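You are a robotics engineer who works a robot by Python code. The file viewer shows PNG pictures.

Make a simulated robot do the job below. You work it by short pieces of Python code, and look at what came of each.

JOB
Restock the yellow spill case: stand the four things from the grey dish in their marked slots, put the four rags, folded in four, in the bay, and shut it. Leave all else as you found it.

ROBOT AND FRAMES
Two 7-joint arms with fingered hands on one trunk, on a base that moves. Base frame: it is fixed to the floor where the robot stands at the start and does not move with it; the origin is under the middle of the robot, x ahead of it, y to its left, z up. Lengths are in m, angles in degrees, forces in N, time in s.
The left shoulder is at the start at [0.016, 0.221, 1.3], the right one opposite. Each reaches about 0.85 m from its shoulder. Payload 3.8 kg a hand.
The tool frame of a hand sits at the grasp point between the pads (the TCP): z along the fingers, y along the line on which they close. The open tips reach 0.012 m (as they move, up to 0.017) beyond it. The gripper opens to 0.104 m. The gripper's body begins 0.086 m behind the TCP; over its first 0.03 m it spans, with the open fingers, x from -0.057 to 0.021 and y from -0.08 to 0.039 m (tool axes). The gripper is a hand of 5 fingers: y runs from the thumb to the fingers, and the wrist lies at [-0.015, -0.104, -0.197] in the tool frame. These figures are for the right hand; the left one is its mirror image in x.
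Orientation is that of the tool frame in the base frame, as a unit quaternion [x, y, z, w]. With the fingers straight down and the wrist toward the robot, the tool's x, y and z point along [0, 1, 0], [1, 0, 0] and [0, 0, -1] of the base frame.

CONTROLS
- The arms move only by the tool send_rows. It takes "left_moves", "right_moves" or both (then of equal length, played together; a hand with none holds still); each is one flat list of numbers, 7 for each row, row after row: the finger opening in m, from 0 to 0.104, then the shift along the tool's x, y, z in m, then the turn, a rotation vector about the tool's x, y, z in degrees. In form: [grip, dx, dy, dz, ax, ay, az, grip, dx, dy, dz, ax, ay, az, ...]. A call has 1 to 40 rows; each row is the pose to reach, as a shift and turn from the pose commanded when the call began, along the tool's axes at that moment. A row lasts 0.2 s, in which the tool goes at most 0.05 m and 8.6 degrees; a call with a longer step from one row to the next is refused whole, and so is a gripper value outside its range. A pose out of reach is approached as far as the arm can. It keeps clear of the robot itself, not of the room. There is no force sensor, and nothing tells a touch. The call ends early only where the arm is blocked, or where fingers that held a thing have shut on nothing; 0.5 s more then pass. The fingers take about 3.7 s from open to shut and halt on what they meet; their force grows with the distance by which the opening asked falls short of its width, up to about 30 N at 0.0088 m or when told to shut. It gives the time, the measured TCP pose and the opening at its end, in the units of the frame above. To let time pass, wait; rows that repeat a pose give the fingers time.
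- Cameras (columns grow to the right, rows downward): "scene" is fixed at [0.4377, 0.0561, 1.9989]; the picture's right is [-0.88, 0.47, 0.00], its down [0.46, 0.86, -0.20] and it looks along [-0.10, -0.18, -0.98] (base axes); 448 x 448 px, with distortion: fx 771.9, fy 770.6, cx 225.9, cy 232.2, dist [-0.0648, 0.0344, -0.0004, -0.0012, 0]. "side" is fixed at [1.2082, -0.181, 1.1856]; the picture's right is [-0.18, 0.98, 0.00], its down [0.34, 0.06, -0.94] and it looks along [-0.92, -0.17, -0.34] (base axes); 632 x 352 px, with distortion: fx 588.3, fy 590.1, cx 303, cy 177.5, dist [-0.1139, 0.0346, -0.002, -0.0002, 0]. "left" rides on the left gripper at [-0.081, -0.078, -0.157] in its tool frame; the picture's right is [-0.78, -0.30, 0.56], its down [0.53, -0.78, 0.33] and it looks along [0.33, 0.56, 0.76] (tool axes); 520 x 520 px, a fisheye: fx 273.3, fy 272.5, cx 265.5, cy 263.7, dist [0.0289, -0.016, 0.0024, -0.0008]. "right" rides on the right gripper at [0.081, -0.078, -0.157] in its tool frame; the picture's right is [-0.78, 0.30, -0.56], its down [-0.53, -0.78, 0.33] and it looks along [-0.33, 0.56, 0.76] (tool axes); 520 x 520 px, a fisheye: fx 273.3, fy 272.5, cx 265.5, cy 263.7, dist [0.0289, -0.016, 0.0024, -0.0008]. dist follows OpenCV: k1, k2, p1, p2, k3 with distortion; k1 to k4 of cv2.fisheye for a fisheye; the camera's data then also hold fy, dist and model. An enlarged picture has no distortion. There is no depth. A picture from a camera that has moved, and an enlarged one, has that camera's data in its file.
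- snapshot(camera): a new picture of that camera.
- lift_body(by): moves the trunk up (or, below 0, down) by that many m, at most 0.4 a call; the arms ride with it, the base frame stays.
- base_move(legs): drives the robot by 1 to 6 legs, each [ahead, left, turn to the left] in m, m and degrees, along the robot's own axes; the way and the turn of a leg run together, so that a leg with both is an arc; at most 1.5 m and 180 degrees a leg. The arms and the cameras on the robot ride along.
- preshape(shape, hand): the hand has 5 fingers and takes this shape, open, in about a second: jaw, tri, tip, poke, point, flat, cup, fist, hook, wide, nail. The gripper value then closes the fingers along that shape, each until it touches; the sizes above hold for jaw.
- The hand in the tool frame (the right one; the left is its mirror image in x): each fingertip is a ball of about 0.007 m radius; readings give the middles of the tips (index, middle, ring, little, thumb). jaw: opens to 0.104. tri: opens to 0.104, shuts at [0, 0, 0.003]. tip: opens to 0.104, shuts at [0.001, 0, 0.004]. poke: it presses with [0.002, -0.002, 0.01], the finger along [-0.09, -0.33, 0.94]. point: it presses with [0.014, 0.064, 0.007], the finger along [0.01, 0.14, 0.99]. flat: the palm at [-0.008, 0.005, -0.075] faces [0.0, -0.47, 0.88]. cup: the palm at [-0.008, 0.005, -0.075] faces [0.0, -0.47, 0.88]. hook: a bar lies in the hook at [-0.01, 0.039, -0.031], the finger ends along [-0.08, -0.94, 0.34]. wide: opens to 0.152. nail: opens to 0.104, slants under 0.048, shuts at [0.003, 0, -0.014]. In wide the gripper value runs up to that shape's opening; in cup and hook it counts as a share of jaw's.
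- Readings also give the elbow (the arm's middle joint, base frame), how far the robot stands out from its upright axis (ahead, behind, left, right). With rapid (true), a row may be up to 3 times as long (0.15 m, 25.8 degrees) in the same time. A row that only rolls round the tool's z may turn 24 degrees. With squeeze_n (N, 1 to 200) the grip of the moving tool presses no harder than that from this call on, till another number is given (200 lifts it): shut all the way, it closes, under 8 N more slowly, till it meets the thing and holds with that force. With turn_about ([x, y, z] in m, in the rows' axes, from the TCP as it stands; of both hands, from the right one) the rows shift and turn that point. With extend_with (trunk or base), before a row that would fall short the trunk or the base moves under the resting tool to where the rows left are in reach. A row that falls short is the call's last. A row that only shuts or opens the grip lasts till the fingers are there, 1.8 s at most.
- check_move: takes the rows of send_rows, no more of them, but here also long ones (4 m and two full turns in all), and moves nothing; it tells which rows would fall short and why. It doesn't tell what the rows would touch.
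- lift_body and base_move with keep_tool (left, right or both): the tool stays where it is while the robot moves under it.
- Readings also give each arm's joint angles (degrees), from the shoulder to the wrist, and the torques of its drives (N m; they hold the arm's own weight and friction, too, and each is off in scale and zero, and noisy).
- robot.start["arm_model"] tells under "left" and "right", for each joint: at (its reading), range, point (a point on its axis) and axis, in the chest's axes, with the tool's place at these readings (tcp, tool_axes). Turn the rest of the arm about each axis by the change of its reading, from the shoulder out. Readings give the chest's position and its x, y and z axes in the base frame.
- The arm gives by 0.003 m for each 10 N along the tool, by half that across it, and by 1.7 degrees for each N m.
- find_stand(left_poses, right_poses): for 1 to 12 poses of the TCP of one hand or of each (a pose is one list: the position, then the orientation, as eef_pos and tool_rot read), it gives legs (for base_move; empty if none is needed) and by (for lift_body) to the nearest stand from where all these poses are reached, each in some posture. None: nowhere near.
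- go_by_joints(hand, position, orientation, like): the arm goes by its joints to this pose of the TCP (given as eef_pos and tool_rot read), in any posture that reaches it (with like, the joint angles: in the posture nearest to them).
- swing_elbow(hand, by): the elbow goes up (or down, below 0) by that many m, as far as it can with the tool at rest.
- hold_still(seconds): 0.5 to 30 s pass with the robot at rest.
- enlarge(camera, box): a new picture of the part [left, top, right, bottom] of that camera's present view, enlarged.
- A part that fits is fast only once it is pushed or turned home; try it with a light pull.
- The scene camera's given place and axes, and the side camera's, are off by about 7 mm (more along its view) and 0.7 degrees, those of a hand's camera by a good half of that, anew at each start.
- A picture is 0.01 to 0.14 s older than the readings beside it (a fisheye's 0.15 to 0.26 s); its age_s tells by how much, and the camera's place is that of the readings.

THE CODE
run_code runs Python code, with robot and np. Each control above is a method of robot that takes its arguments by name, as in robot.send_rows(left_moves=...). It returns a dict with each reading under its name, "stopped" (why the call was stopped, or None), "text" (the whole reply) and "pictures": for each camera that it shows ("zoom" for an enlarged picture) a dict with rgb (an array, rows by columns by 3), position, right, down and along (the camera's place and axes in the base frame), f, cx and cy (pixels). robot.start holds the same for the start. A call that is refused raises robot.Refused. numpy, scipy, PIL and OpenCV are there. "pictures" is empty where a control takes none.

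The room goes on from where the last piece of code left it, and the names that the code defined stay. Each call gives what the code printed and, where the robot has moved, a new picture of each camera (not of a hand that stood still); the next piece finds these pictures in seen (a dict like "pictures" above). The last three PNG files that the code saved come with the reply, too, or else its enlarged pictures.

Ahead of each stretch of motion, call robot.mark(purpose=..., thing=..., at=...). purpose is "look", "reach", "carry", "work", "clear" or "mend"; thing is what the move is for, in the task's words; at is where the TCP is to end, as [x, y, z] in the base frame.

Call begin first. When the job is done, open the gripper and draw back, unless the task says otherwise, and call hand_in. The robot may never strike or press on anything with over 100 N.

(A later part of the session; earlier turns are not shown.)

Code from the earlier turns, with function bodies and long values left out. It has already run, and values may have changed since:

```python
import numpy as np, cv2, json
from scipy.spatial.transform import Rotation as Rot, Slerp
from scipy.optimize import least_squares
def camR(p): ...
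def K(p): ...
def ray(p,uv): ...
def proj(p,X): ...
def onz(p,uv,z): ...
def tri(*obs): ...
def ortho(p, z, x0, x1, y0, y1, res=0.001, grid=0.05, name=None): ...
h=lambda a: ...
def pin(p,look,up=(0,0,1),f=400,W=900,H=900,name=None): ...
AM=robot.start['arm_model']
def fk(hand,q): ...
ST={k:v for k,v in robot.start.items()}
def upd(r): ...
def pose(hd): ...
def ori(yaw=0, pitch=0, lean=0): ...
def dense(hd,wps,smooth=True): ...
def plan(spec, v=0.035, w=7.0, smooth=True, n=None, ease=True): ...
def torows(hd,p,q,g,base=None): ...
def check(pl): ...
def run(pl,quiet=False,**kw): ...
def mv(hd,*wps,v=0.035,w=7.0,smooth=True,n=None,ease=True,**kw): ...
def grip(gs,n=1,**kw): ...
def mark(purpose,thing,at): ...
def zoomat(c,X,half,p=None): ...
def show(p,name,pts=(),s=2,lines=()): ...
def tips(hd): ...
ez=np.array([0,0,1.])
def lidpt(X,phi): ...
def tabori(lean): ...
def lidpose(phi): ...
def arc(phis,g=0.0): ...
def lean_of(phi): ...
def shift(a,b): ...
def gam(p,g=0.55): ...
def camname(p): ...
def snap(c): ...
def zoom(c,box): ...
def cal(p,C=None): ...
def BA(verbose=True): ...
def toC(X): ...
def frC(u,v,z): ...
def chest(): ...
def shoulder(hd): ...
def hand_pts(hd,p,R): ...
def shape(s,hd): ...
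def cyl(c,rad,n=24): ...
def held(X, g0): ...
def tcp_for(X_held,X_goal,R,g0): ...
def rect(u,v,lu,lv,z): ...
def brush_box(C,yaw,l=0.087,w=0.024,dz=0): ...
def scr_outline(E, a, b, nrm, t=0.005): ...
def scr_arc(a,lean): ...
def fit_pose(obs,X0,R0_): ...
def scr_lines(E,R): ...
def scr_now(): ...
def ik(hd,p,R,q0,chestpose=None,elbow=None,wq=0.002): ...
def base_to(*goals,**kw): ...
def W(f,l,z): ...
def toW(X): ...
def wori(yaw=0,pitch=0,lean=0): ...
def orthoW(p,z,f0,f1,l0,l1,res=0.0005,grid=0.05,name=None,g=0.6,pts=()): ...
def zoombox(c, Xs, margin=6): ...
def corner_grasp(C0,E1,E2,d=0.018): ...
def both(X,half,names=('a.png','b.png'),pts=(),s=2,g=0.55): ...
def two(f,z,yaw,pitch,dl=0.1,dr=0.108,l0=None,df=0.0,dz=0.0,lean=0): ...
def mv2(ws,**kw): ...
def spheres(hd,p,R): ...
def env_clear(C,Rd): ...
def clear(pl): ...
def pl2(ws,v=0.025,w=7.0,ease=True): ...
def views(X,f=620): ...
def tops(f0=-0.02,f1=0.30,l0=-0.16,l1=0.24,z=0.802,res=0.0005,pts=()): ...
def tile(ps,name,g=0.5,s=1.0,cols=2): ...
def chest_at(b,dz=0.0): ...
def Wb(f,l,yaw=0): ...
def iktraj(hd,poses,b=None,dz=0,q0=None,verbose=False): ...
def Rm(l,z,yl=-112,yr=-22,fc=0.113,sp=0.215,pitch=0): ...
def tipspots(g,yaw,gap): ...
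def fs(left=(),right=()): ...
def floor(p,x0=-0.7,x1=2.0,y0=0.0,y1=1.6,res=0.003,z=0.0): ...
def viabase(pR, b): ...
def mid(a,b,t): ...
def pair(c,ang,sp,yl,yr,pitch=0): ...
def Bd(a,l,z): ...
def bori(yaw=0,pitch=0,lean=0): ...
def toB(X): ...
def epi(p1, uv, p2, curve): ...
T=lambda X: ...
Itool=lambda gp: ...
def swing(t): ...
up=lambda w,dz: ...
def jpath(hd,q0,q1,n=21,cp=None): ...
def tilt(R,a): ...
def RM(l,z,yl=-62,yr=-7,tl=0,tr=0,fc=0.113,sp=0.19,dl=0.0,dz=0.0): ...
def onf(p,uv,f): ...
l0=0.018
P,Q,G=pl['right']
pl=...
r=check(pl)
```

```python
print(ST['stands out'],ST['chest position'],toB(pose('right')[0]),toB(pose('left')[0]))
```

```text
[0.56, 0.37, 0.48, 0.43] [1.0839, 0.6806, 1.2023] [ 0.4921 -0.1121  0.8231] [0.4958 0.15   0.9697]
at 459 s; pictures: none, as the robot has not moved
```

```python
lo,hi=np.array(AM['right']['range']).T; print(lo,hi)
def ik_el(hd,p,R,q0,cp,el_y=None,wel=3.0):
    c,Rc=cp; pt=Rc.T@(np.array(p)-c); Rt=Rc.T@R.as_matrix(); lo,hi=np.array(AM[hd]['range']).T
    q0=np.clip(np.array(q0,float),lo+0.1,hi-0.1)
    def res(q):
        pts,ax,t,Rm=fk(hd,q); E=c+Rc@pts[3]
        return [*(t-pt)*100,*Rot.from_matrix(Rm@Rt.T).as_rotvec()*20,*(q-q0)*0.0005,(E[1]-el_y)*wel]
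    s=least_squares(res,q0,bounds=(lo,hi)); pts,ax,t,Rm=fk(hd,s.x)
    return s.x.round(0),(c+pts@Rc.T).round(3),round(float(np.linalg.norm(t-pt)),4)
q0=[40,20,-40,100,0,-60,40]
for b,dz in [((-0.145,0.08,0),0.10),((-0.145,0.08,0),0.18),((-0.10,0.08,0),0.10)]:
    print(b,dz)
    for nm,p,R in [('carry',[b[0]+0.37,-0.21,1.04],ori(0,15)),('over',frC(-0.05,0,1.02),ori(4,15)),('touch',frC(-0.05,0,0.92),ori(4,20)),('end',frC(-0.12,0,0.835),ori(4,15))]:
        for ey in (-0.30,-0.22):
            q,P,e=ik_el('right',p,R,q0,chest_at(b,dz),ey); print('  ',nm,ey,q,'elbow',P[3],'e',e,'margin',np.minimum(q-lo,hi-q).min())
```

```text
[ -66.  -23. -147.    2. -164. -115. -172.] [170. 147. 147. 144. 164. 115. 172.]
(-0.145, 0.08, 0) 0.1
   carry -0.3 [-23.  31.  22. 144.  34. -68.  13.] elbow [-0.201 -0.301  1.07 ] e 0.0188 margin 0.0
   carry -0.22 [-15.  14.  23. 144.  30. -77.  -2.] elbow [-0.182 -0.222  1.026] e 0.0188 margin 0.0
   over -0.3 [ 29.  33.  -5.  91.  34. -60.   1.] elbow [ 0.014 -0.3    1.086] e 0.0 margin 53.0
   over -0.22 [ 30.  14.  11.  91.  23. -68. -15.] elbow [ 0.033 -0.221  1.055] e 0.0 margin 37.0
   touch -0.3 [ 21.  34. -11.  83.  34. -37.   2.] elbow [-0.014 -0.3    1.071] e 0.0 margin 57.0
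   touch -0.22 [ 21.  15.   9.  83.  29. -46. -21.] elbow [-0.005 -0.221  1.036] e 0.0 margin 38.0
   end -0.3 [  9.  34.  -9.  84.  34. -32.   0.] elbow [-0.065 -0.301  1.056] e 0.0 margin 57.0
   end -0.22 [  9.  15.  10.  84.  32. -42. -24.] elbow [-0.062 -0.221  1.02 ] e 0.0 margin 38.0
(-0.145, 0.08, 0) 0.18
   carry -0.3 [-35.  31.  14. 141.  17. -50.  21.] elbow [-0.246 -0.3    1.172] e 0.0 margin 3.0
   carry -0.22 [-30.  14.  16. 141.  20. -55.   1.] elbow [-0.248 -0.22   1.132] e 0.0 margin 3.0
   over -0.3 [ 25.  34. -11.  84.  35. -47.   2.] elbow [ 0.001 -0.3    1.158] e 0.0 margin 57.0
   over -0.22 [ 25.  15.   9.  84.  25. -55. -18.] elbow [ 0.012 -0.221  1.124] e 0.0 margin 38.0
   touch -0.3 [ 25.  35. -24.  69.  37. -22.   4.] elbow [-0.002 -0.301  1.157] e 0.0 margin 58.0
   touch -0.22 [ 21.  15.   6.  69.  36. -33. -28.] elbow [-0.004 -0.221  1.117] e 0.0 margin 38.0
   end -0.3 [ 16.  35. -25.  66.  37. -16.   4.] elbow [-0.037 -0.301  1.144] e 0.0 margin 58.0
   end -0.22 [ 13.  15.   6.  66.  42. -28. -35.] elbow [-0.045 -0.221  1.104] e 0.0 margin 38.0
(-0.1, 0.08, 0) 0.1
   carry -0.3 [-23.  31.  22. 144.  34. -68.  13.] elbow [-0.156 -0.301  1.07 ] e 0.0188 margin 0.0
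   carry -0.22 [-15.  14.  23. 144.  30. -77.  -2.] elbow [-0.137 -0.222  1.026] e 0.0188 margin 0.0
   over -0.3 [ 19.  33.   2. 102.  33. -63.   1.] elbow [ 0.021 -0.3    1.067] e 0.0 margin 42.0
   over -0.22 [ 22.  14.  14. 102.  24. -71. -15.] elbow [ 0.042 -0.22   1.037] e 0.0 margin 37.0
   touch -0.3 [ 10.  33.  -3.  94.  33. -39.   1.] elbow [-0.014 -0.3    1.057] e 0.0 margin 50.0
   touch -0.22 [ 12.  14.  12.  94.  30. -48. -20.] elbow [-0.004 -0.221  1.023] e 0.0 margin 37.0
   end -0.3 [ -2.  33.  -2.  94.  33. -33.   0.] elbow [-0.066 -0.301  1.052] e 0.0 margin 50.0
   end -0.22 [  0.  14.  13.  94.  33. -42. -23.] elbow [-0.062 -0.221  1.016] e 0.0 margin 37.0
at 459 s; pictures: none, as the robot has not moved
```

```python
pl=plan({'right':[(W(-0.003,l0,0.87),wori(0,66),0.0),(W(0.0,l0-0.01,0.925),wori(0,46),0.0),(Bd(0.47,-0.2,0.95),bori(4,32),0.0),(Bd(0.45,-0.345,0.95),bori(4,30),0.0)]},v=[0.02,0.02,0.03,0.035],w=7)
r=check(pl); clear(pl)
if 'every row' in r['text']:
    mark('carry','purple rag',pl['right'][0][-1]); run(pl,squeeze_n=10); print(ST['stands out'])
    X=pose('right')[0]-ez*0.055
    ql,qr=views(X,f=900); zl=cal(zoomat('left',X,45)); show(gam(zl),'c.png',s=2)
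```

```text
every row is in reach
right fingertips at the last pose, as now bent (base frame): [[0.673, 0.276, 0.95], [0.668, 0.317, 0.999], [0.652, 0.324, 1.004], [0.641, 0.328, 1.009], [0.673, 0.29, 0.944]]
clear {'lid': 0.318, 'shelf': 0.434, 'wall': 0.641, 'case': 0.365, 'hands': 0.205}
right rows 14 at [0.6725 0.2843 0.9516] err mm [-0.5 -1.1  1.6] deg 0.3 grip 0.0 elbow [0.576, 0.728, 1.256] q [27.2, 105.9, -55.4, 133.3, -24.1, -30.4, 117.7]
[0.56, 0.37, 0.48, 0.58]
at 464 s; pictures: scene, right, side, a.png, b.png, c.png
```

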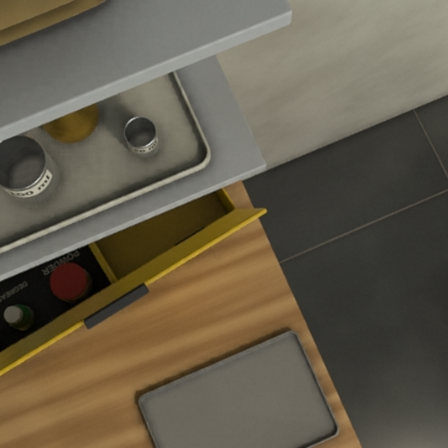

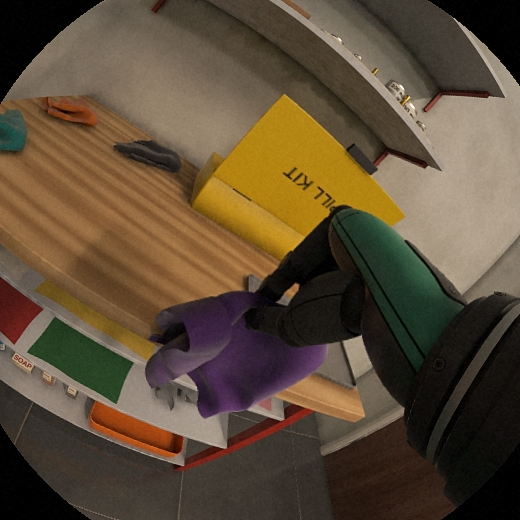

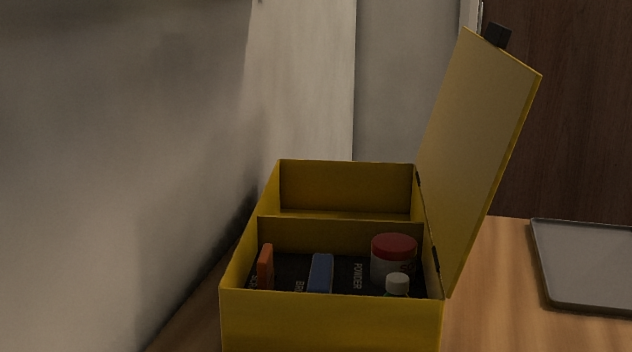

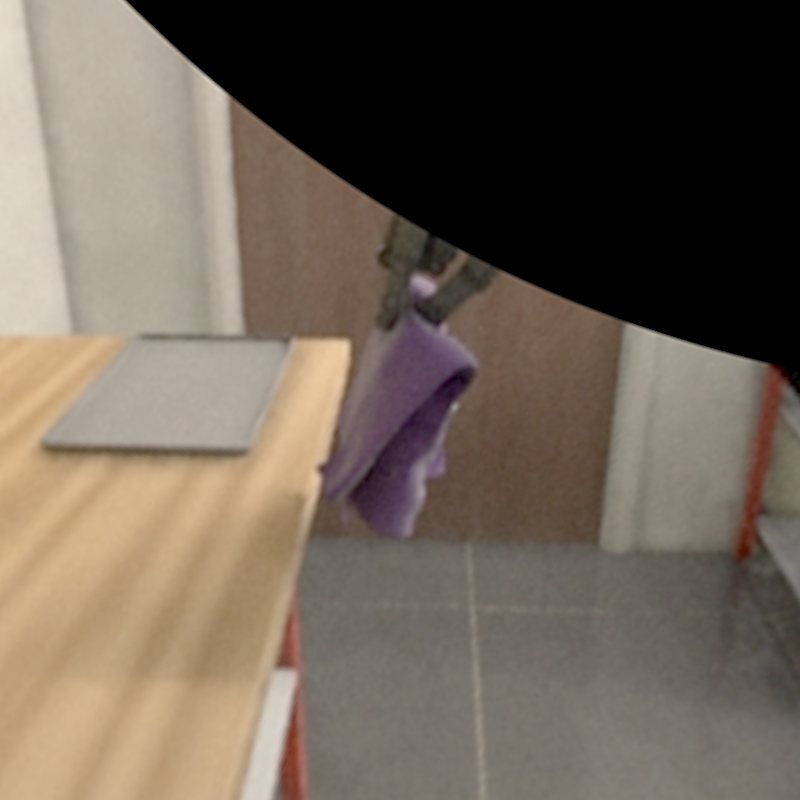

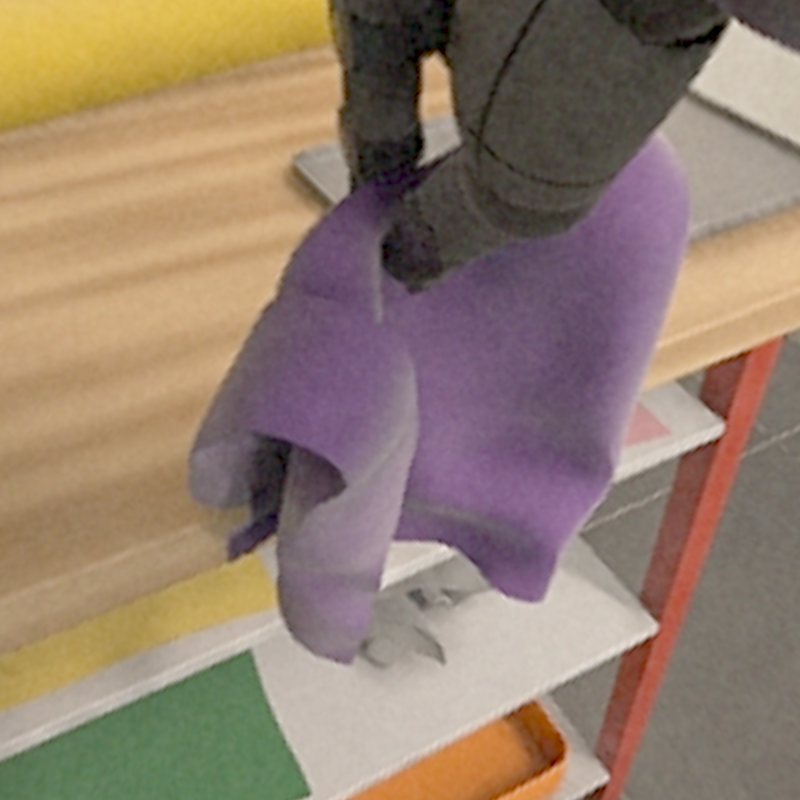

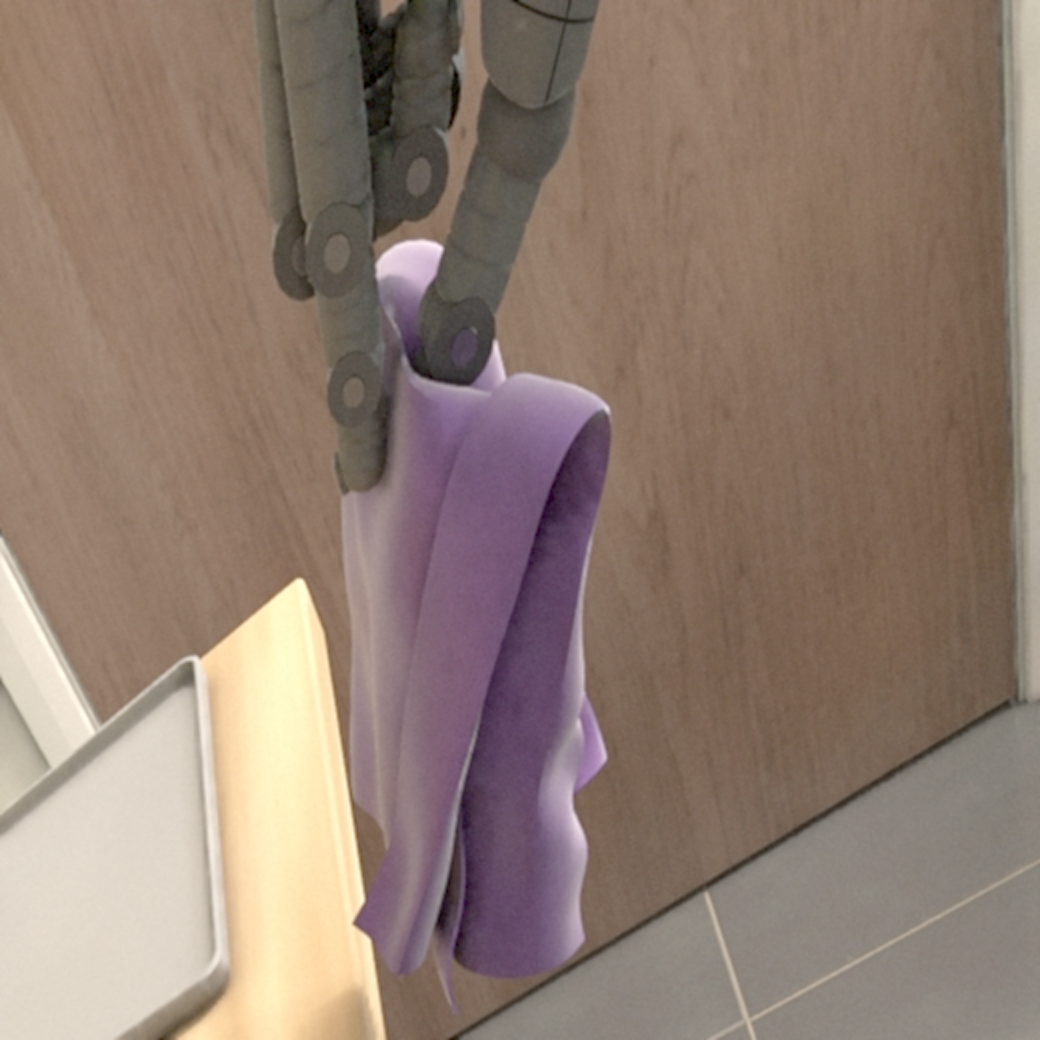

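```python
mark('carry','purple rag',pose('right')[0]+ez*0.08)
r=upd(robot.swing_elbow(hand='right',by=-0.31)); print(r['text'][:300]); print(ST['stands out'],toB(np.array(ST['right_elbow'])),ST['right_joint angles'])
r=upd(robot.lift_body(by=0.08)); print(ST['stands out'],toB(np.array(ST['right_elbow'])),ST['right_joint angles'],toB(pose('right')[0]),toB(pose('left')[0]),ST['chest position'])
```

```text
clock: 467.1
left_eef_pos: [1.1547, 0.1627, 0.97]
left_tool_rot: [0.799, -0.602, -0.002, 0.0]
left_grip_width: 0.0337
left_shape: tip
left_fingertips: [[-0.0002, 0.0231, 0.0037], [0.0074, -0.0045, -0.0466], [0.0247, -0.0069, -0.0549], [0.0367, -0.0084, -0.0616], [0.0006, -0.0235, 0.0035]]
left_joint
[0.56, 0.37, 0.48, 0.57] [-0.0419 -0.4907  1.1079] [133.0, 116.4, -146.9, 133.1, 17.0, -27.8, 51.4]
[0.56, 0.37, 0.47, 0.58] [-0.0086 -0.5148  1.2708] [89.1, 100.1, -113.9, 129.9, -6.6, -26.5, 89.7] [ 0.4513 -0.3452  1.0308] [0.4959 0.1496 1.0486] [1.0866, 0.6977, 1.2828]
at 469 s; pictures: scene, right, left, side
```

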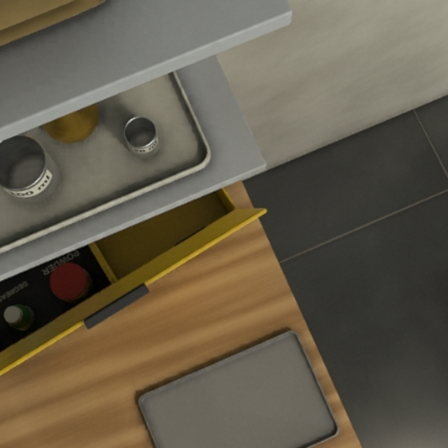

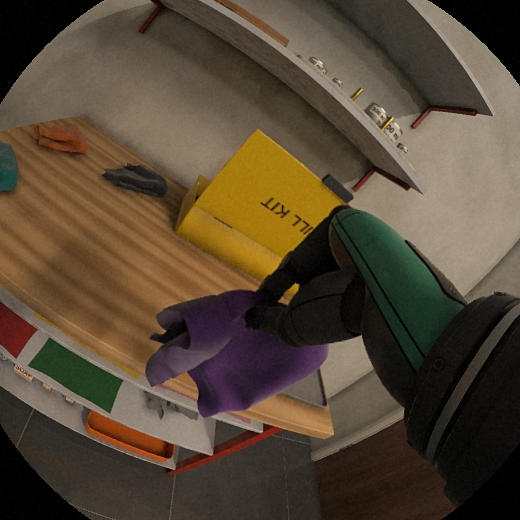

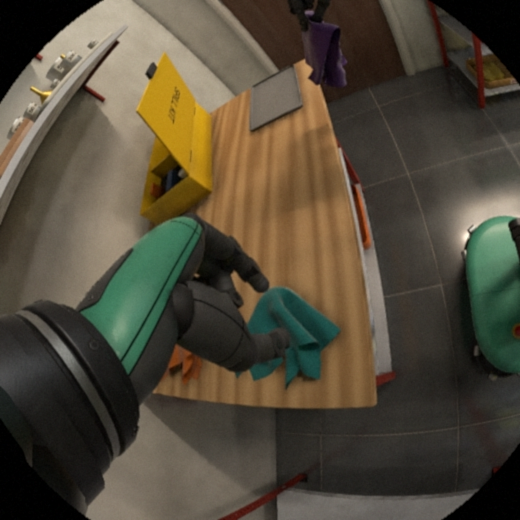

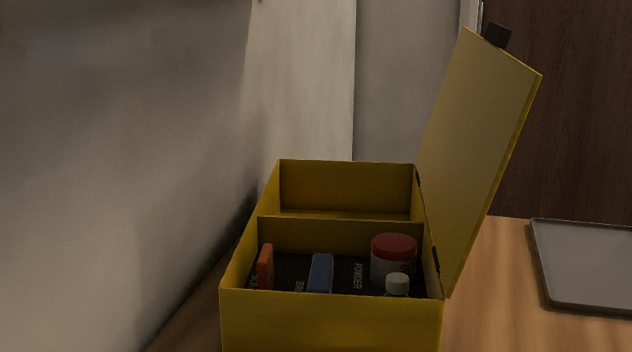

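```python
p,R=pose('right'); x,y,th=ST['robot x, y, heading']
cp=chest_at((-0.145,0.08,0),0.0); pg=np.array([-0.145+0.45,0.08-0.345,1.03])
for ey in (-0.31,-0.27):
    q,P,e=ik_el('right',pg,ori(4,30),[-12,30,20,130,33,-60,8],cp,ey); print(q,P[3],P[5],e)
    qa=np.array(ST['right_joint angles']); c,Rc=chest()
    for t in np.linspace(0,1,7):
        pts,ax,tt,Rm=fk('right',qa+(q-qa)*t); print('  ',toB(c+Rc@tt),round(np.degrees((Rot.from_matrix(Rc@Rm)*R.inv()).magnitude())),toB(c+Rc@pts[3]))
```

```text
[-21.  33.  22. 130.  38. -44.   3.] [-0.197 -0.31   1.051] [ 0.117 -0.293  1.149] 0.0
   [ 0.4511 -0.3445  1.0307] 0 [-0.0082 -0.5144  1.2711]
   [ 0.4808 -0.2717  1.0502] 14 [ 0.0495 -0.5137  1.2688]
   [ 0.4939 -0.1894  1.0684] 23 [ 0.0927 -0.5019  1.2339]
   [ 0.4981 -0.1379  1.0912] 26 [ 0.1071 -0.4819  1.1782]
   [ 0.5035 -0.1456  1.1053] 23 [ 0.086 -0.456  1.118]
   [ 0.4997 -0.2195  1.0879] 14 [ 0.0307 -0.4255  1.0705]
   [ 0.4524 -0.344   1.034 ] 0 [-0.0497 -0.3904  1.0509]
[-17.  24.  23. 130.  39. -50.  -6.] [-0.187 -0.27   1.024] [ 0.117 -0.293  1.149] 0.0
   [ 0.4511 -0.3445  1.0307] 0 [-0.0082 -0.5144  1.2711]
   [ 0.486  -0.2628  1.0557] 16 [ 0.0568 -0.5127  1.2666]
   [ 0.5002 -0.172   1.0806] 26 [ 0.1053 -0.4969  1.2269]
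   [ 0.5042 -0.1179  1.1106] 29 [ 0.122  -0.4705  1.1652]
   [ 0.5107 -0.1304  1.1275] 25 [ 0.1003 -0.4366  1.0992]
   [ 0.5065 -0.2126  1.1022] 15 [ 0.0426 -0.3968  1.0472]
   [ 0.4504 -0.3416  1.0292] 1 [-0.0409 -0.3514  1.0248]
at 469 s; pictures: none, as the robot has not moved
```

```python
def gbj(hd,p,R,like):
    r=upd(robot.go_by_joints(hand=hd,position=[float(x) for x in p],orientation=[float(x) for x in R.as_quat()],like=[float(x) for x in like]))
    print(hd,'at',toB(pose(hd)[0]),'elbow',toB(np.array(ST[hd+'_elbow'])),'q',ST[hd+'_joint angles'],ST['stands out'],r.get('stopped')); return r
pg=Bd(0.47,-0.345,1.035); mark('carry','purple rag',pg)
gbj('right',pg,bori(4,30),[-14,26,21,126,38,-49,-3])
X=pose('right')[0]-ez*0.055
ql,qr=views(X,f=900)
```

```text
Traceback (most recent call last):
  File "code195", line 5, in <module>
    gbj('right',pg,bori(4,30),[-14,26,21,126,38,-49,-3])
    ~~~^^^^^^^^^^^^^^^^^^^^^^^^^^^^^^^^^^^^^^^^^^^^^^^^^
  File "code195", line 2, in gbj
    r=upd(robot.go_by_joints(hand=hd,position=[float(x) for x in p],orientation=[float(x) for x in R.as_quat()],like=[float(x) for x in like]))
          ~~~~~~~~~~~~~~~~~~^^^^^^^^^^^^^^^^^^^^^^^^^^^^^^^^^^^^^^^^^^^^^^^^^^^^^^^^^^^^^^^^^^^^^^^^^^^^^^^^^^^^^^^^^^^^^^^^^^^^^^^^^^^^^^^^^^
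Refused: it found no way there; nothing moved
at 469 s; pictures: scene, side
```

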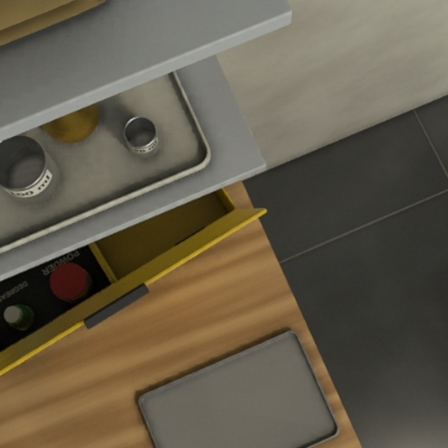

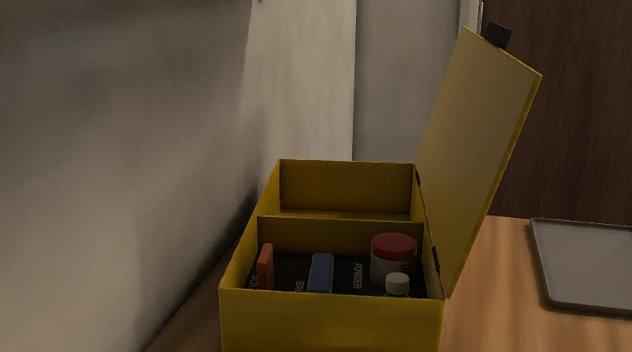

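```python
for a in (0.50,0.53,0.55,0.57):
    poses=[(Bd(x,-0.345,1.033),bori(4,30)) for x in np.linspace(0.46,a,8)]
    out,e,m=iktraj('right',poses); q,P,_=out[-1]; print(a,q,toB(P[3]))
pl=plan({'right':[(Bd(0.55,-0.345,1.035),bori(4,28),0.0)]},v=0.03); r=check(pl); clear(pl)
```

```text
0.5 [  90.1   90.9 -112.1  121.5   -1.3  -26.9   89.2] [ 0.0399 -0.5143  1.27  ]
0.53 [  90.7   85.4 -111.6  115.7    0.8  -26.2   89.4] [ 0.0678 -0.5109  1.27  ]
0.55 [  91.    81.7 -111.4  111.7    2.2  -25.5   89.5] [ 0.0864 -0.5069  1.27  ]
0.57 [  91.3   78.2 -111.3  107.4    3.5  -24.6   89.6] [ 0.1038 -0.5021  1.271 ]
every row is in reach
right fingertips at the last pose, as now bent (base frame): [[0.658, 0.179, 1.034], [0.652, 0.217, 1.087], [0.636, 0.224, 1.091], [0.624, 0.228, 1.095], [0.658, 0.194, 1.027]]
clear {'lid': 0.231, 'shelf': 0.335, 'wall': 0.594, 'case': 0.343, 'hands': 0.358}
at 471 s; pictures: scene, side
```

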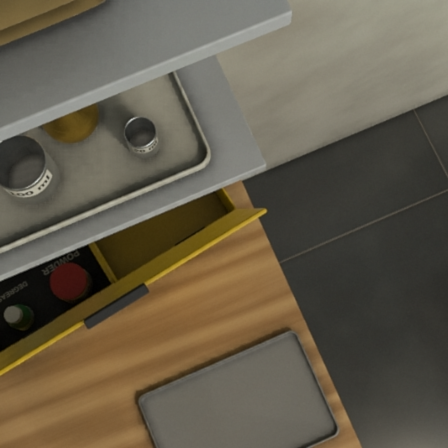

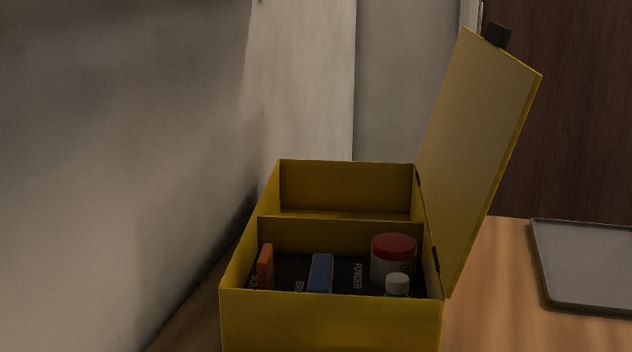

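```python
mark('carry','purple rag',pl['right'][0][-1]); run(pl,squeeze_n=10)
if ST['right_joint angles'][1]<88:
    r=upd(robot.swing_elbow(hand='right',by=1.02-ST['right_elbow'][2])); print(ST['stands out'],toB(np.array(ST['right_elbow'])),ST['right_joint angles'],toB(pose('right')[0]))
    X=pose('right')[0]-ez*0.055
    ql,qr=views(X,f=900)
```

```text
right rows 5 at [0.6573 0.1872 1.0352] err mm [-0.1  0.5  0.2] deg 0.4 grip 0.0 elbow [0.57, 0.6698, 1.2698] q [89.3, 81.7, -107.9, 111.7, 10.9, -26.4, 81.4]
[0.57, 0.37, 0.47, 0.51] [ 0.0518 -0.4373  1.086 ] [3.4, 47.5, 0.5, 111.6, 33.6, -43.5, 17.5] [ 0.5495 -0.3455  1.034 ]
at 476 s; pictures: scene, right, side, a.png, b.png
```

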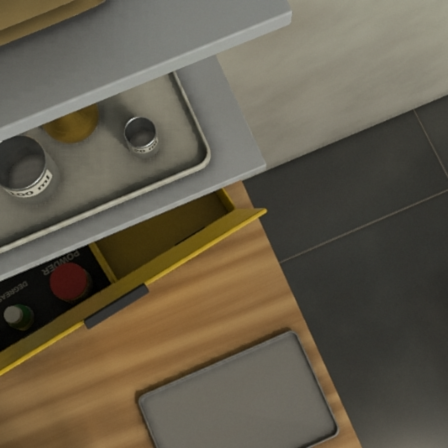

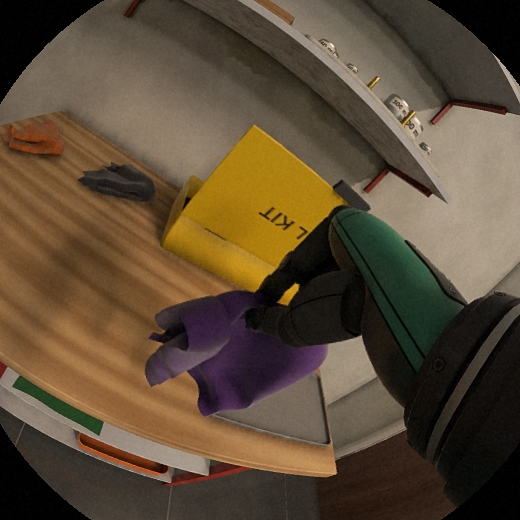

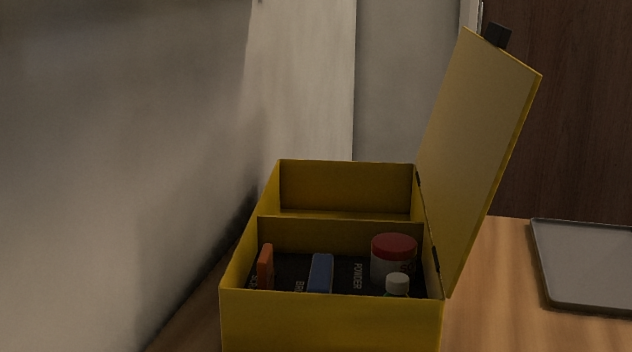

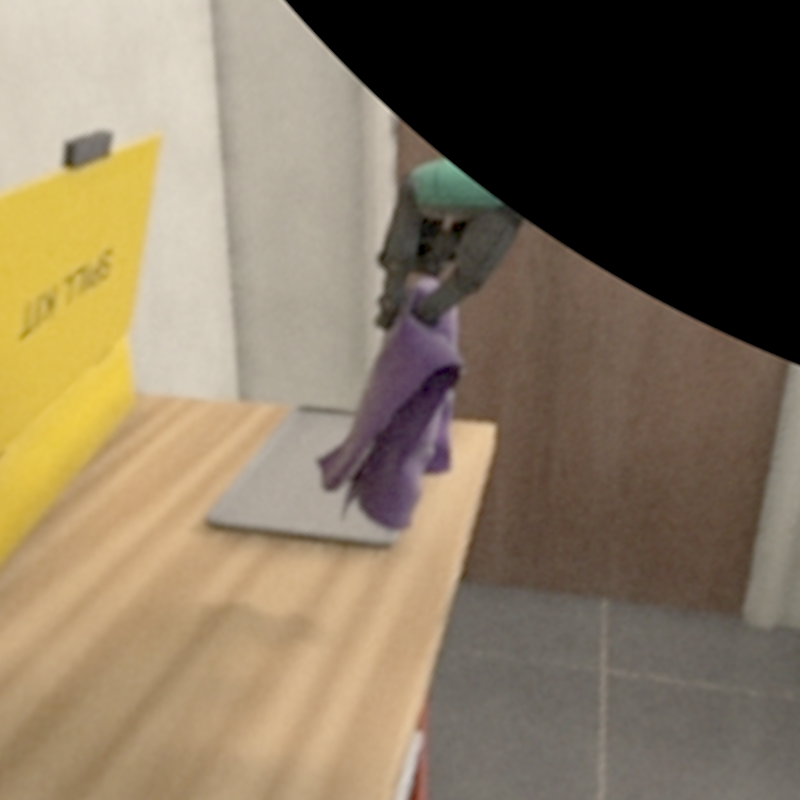

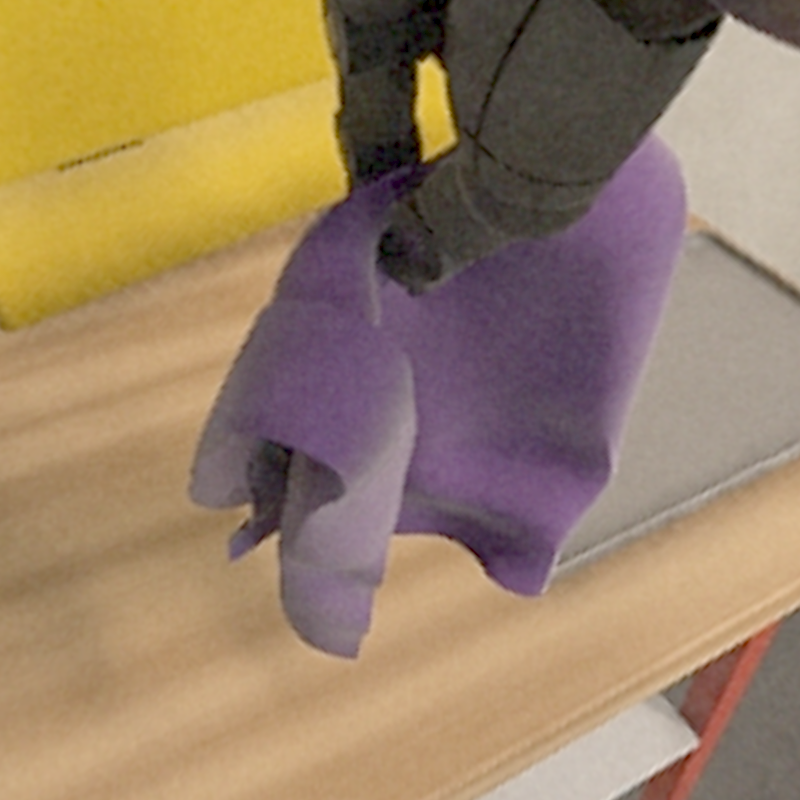

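```python
r=upd(robot.swing_elbow(hand='right',by=-0.065)); print(ST['stands out'],toB(np.array(ST['right_elbow'])),ST['right_joint angles'],toB(pose('right')[0]))
for n,a,b in [('hem bottom',(404,527),(355,657)),('closed tail',(447,473),(540,595)),('corner',(318,462),(232,560)),('spine open',(458,368),(340,485))]:
    X,res=tri((ql,a),(qr,b)); print(n,toB(X),res)
print(r['text'])
```

```text
[0.57, 0.37, 0.47, 0.41] [ 0.0678 -0.3518  1.0239] [6.5, 25.2, 11.8, 111.6, 32.2, -54.9, -4.9] [ 0.5495 -0.3454  1.035 ]
hem bottom [ 0.5383 -0.3244  0.8929] [0.0023 0.0023]
closed tail [ 0.5227 -0.3785  0.9108] [0.0013 0.0013]
corner [ 0.5755 -0.2975  0.9377] [0.0192 0.0192]
spine open [ 0.5001 -0.3102  1.0181] [0.0026 0.0026]
clock: 476.7
left_eef_pos: [1.1549, 0.1622, 1.0497]
left_tool_rot: [0.798, -0.603, 0.002, -0.001]
left_grip_width: 0.0337
left_shape: tip
left_fingertips: [[-0.0002, 0.0231, 0.0037], [0.0074, -0.0045, -0.0466], [0.0247, -0.0069, -0.0549], [0.0367, -0.0084, -0.0616], [0.0006, -0.0235, 0.0035]]
left_joint angles: [43.1, 38.2, -29.1, 98.7, 73.2, -84.3, -29.8]
left_joint torques: [14.45, 3.79, 6.83, 3.8, 0.39, 0.56, 0.18]
left_elbow: [1.438, 0.4221, 1.1201]
right_eef_pos: [0.657, 0.1872, 1.035]
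right_tool_rot: [0.97, -0.047, -0.012, 0.238]
right_grip_width: 0.0
right_shape: tip
right_fingertips: [[0.002, 0.0063, 0.0043], [-0.0082, -0.0019, -0.0595], [-0.0252, -0.0053, -0.0663], [-0.0361, -0.0056, -0.0708], [-0.0003, -0.0096, 0.003]]
right_joint angles: [6.5, 25.2, 11.8, 111.6, 32.2, -54.9, -4.9]
right_joint torques: [8.79, 5.0, 3.59, 8.43, 0.03, 1.22, 0.02]
right_elbow: [0.726, 0.664, 1.0239]
trunk travel left (down, up): [-0.353, 0.103]
robot x, y, heading: [1.0841, 0.6759, -99.0]
stands out: [0.57, 0.37, 0.47, 0.41]
chest position: [1.087, 0.6978, 1.2826]
chest axes: [[-0.1585, -0.9869, -0.0298], [0.9873, -0.1586, -0.0003], [-0.0044, -0.0294, 0.9996]]
at 477 s; pictures: scene, side
```

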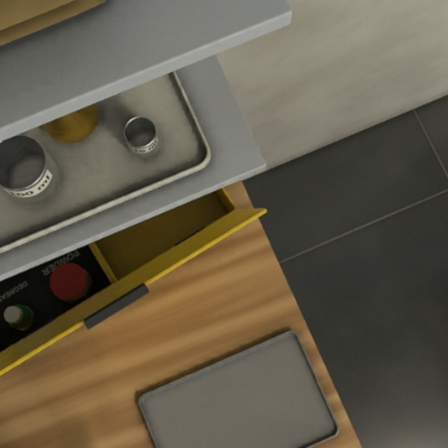

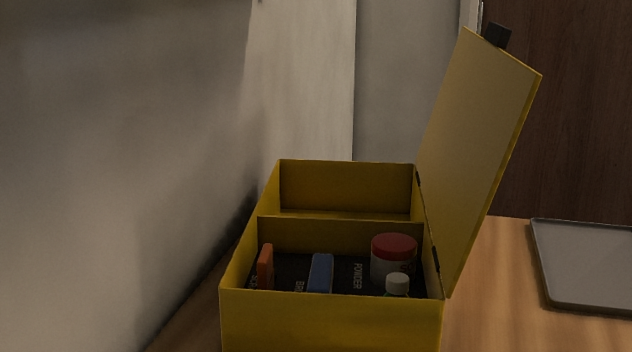

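```python
pl=plan({'right':[(Bd(0.43,-0.345,0.985),bori(4,15),0.0)]},v=0.035); r=check(pl)
mark('carry','purple rag',[0.285,-0.265,0.985]); run(pl,squeeze_n=10); print(ST['stands out'],toB(np.array(ST['right_elbow'])))
BB=(-0.145,0.085,0)
if ST['stands out'][3]<=0.44:
    r=base_to((0.33,0.58,-90),BB); print(r['stopped'],ST['clock'],ST['stands out'],ST['right_elbow'])
```

```text
every row is in reach
right fingertips at the last pose, as now bent (base frame): [[0.676, 0.297, 0.982], [0.669, 0.323, 1.041], [0.652, 0.329, 1.047], [0.641, 0.332, 1.052], [0.676, 0.313, 0.978]]
right rows 5 at [0.6752 0.305  0.9853] err mm [-0.9 -0.2  0.3] deg 0.5 grip 0.0 elbow [0.738, 0.7569, 1.0241] q [-13.9, 24.9, 20.9, 127.4, 35.7, -64.2, -4.2]
[0.56, 0.37, 0.47, 0.42] [-0.0259 -0.3545  1.0241]
base [-0.1329, 0.0815, 0.8] R [0.3038, -0.2586, 0.9848] L [0.3614, 0.2381, 1.0502]
None 487.9 [0.56, 0.36, 0.47, 0.42] [-0.1518, -0.2751, 1.0238]
at 488 s; pictures: scene, right, left, side
```

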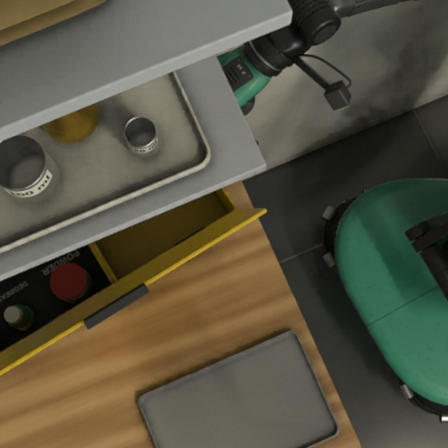

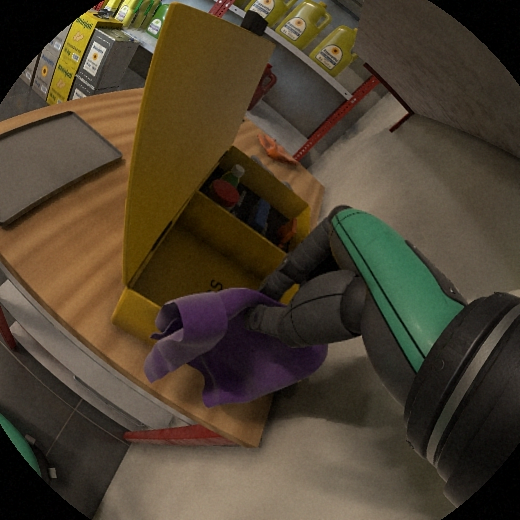

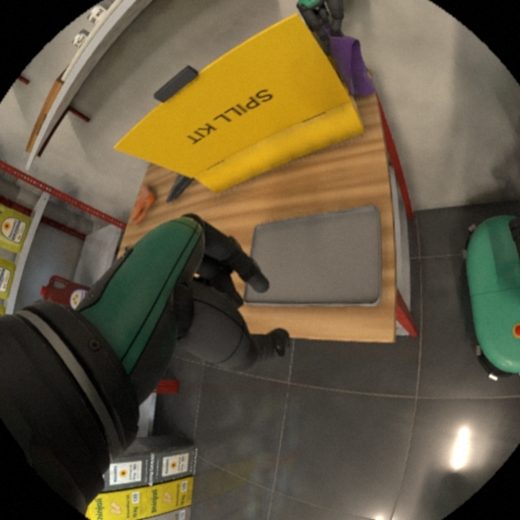

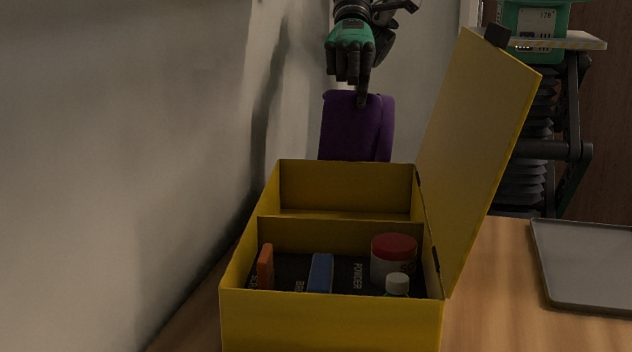

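```python
pts=[frC(u,v,0.892) for u in (-0.1995,0.1995) for v in (-0.109,0.109)]+[frC(0,v,0.88) for v in (-0.107,0.107)]
sr=cal(snap('right')); qr=pin(sr,frC(-0.12,0,0.87)-sr['position'],f=600,W=900,H=900); show(gam(qr),'a.png',s=1,pts=pts)
zs=cal(zoomat('side',frC(-0.2,0,0.92),75)); show(gam(zs),'b.png',s=2,pts=pts+[pose('right')[0]])
print(toC(pose('right')[0]))
```

```text
[-0.2247  0.0174  0.9848]
at 489 s; pictures: a.png, b.png
```

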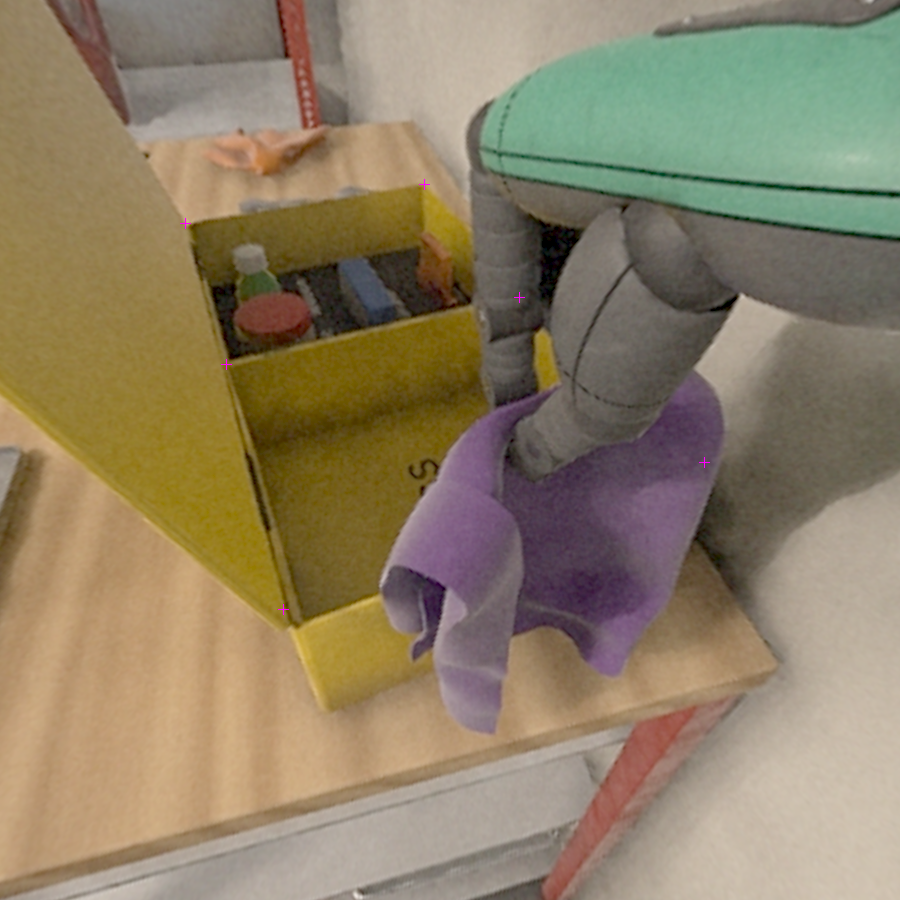

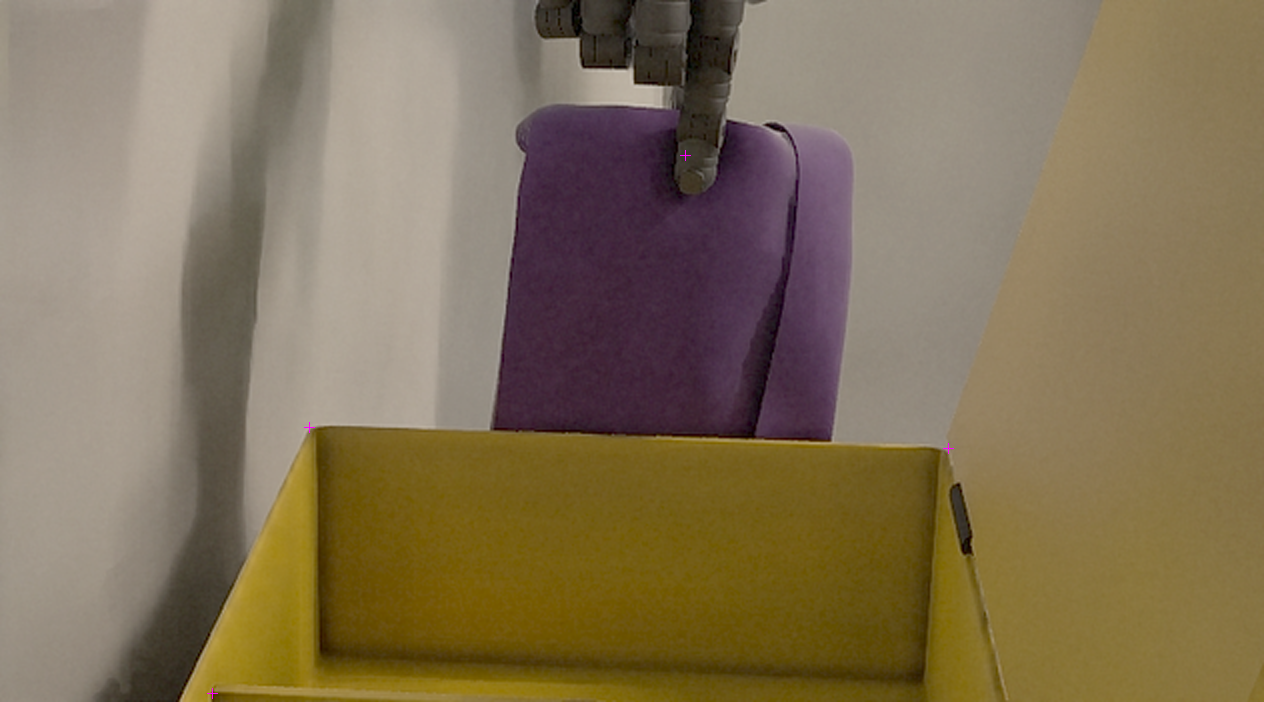

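```python
def bayclear(pl,hd='right'):
    out={}
    for p,R,g in zip(*pl[hd]):
        C,Rd=spheres(hd,p,R); C=np.vstack([C,p+R.apply([0,g/2+0.0075,0.004]),p+R.apply([0,-g/2-0.0075,0.004]),p+R.apply([0,g/2+0.016,-0.014])]); Rd=np.r_[Rd,0.007,0.007,0.009]; c=toC(C)
        e=env_clear(C,Rd); d={'lid':e['lid'],'shelf':e['shelf'],'wall':e['wall']}
        d['near']=(np.hypot(c[:,0]+0.198,np.maximum(c[:,2]-0.892,0))-Rd).min()
        d['div']=(np.hypot(c[:,0],np.maximum(c[:,2]-0.88,0))-Rd).min()
        d['sides']=(np.hypot(np.abs(c[:,1])-0.108,np.maximum(c[:,2]-0.892,0))-Rd).min()
        for k,v in d.items(): out[k]=round(float(min(out.get(k,9),v)),3)
    print(out); return out
CYW=4.34
v0=0.008
pl=plan({'right':[(frC(-0.175,v0,0.955),ori(CYW,13),0.0),(frC(-0.128,v0,0.915),ori(CYW,9),0.0),(frC(-0.092,v0,0.875),ori(CYW,5),0.0),(frC(-0.066,v0,0.848),ori(CYW,2),0.0)]},v=0.016)
r=check(pl); bayclear(pl)
out,e,m=iktraj('right',list(zip(pl['right'][0],pl['right'][1]))); print([o[1][3] for o in out][::3],e,m)
```

```text
every row is in reach
right fingertips at the last pose, as now bent (base frame): [[0.468, -0.254, 0.843], [0.46, -0.264, 0.907], [0.458, -0.281, 0.914], [0.457, -0.293, 0.919], [0.453, -0.256, 0.843]]
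{'lid': 0.022, 'shelf': 0.05, 'wall': 0.052, 'near': 0.045, 'div': 0.02, 'sides': 0.059}
[array([-0.148, -0.276,  1.023]), array([-0.109, -0.277,  1.022]), array([-0.071, -0.272,  1.022]), array([-0.033, -0.263,  1.026]), array([ 0.006, -0.251,  1.036])] 0.0 [ 53.  44. 127.  18. 128.  51. 162.]
at 489 s; pictures: scene, side
```

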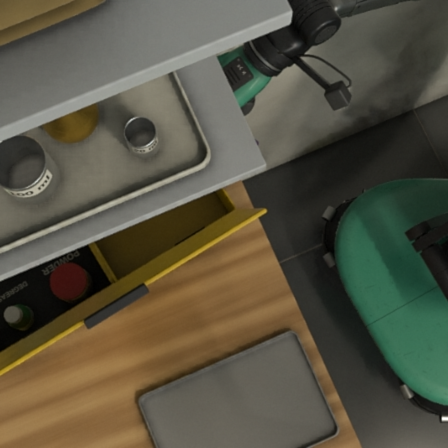

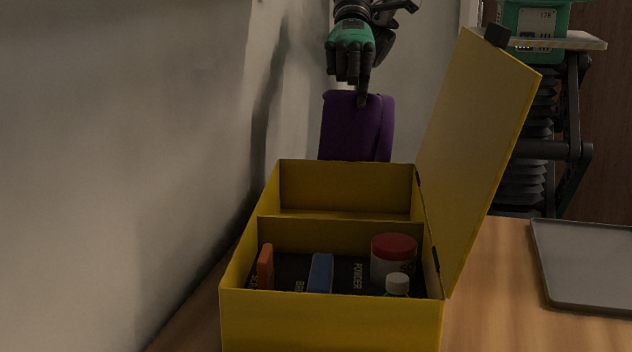

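```python
mark('carry','purple rag',pl['right'][0][-1]); run(pl,squeeze_n=10); print(ST['stands out'])
def baylook(f=800):
    sr=cal(snap('right')); qr=pin(sr,frC(-0.1,0,0.82)-sr['position'],f=f,W=900,H=900); show(gam(qr,0.45),'a.png',s=1)
    zs=cal(zoomat('side',frC(-0.15,0,0.88),65)); show(gam(zs,0.5),'b.png',s=2); return qr,zs
qr,zs=baylook(500)
```

```text
right rows 15 at [ 0.4624 -0.2556  0.848 ] err mm [-0.3  0.3  0. ] deg 0.2 grip 0.0 elbow [0.0248, -0.2469, 1.0448] q [25.2, 22.0, -3.2, 70.6, 27.6, -55.9, -9.7]
[0.63, 0.36, 0.47, 0.4]
at 492 s; pictures: scene, right, side, a.png, b.png
```

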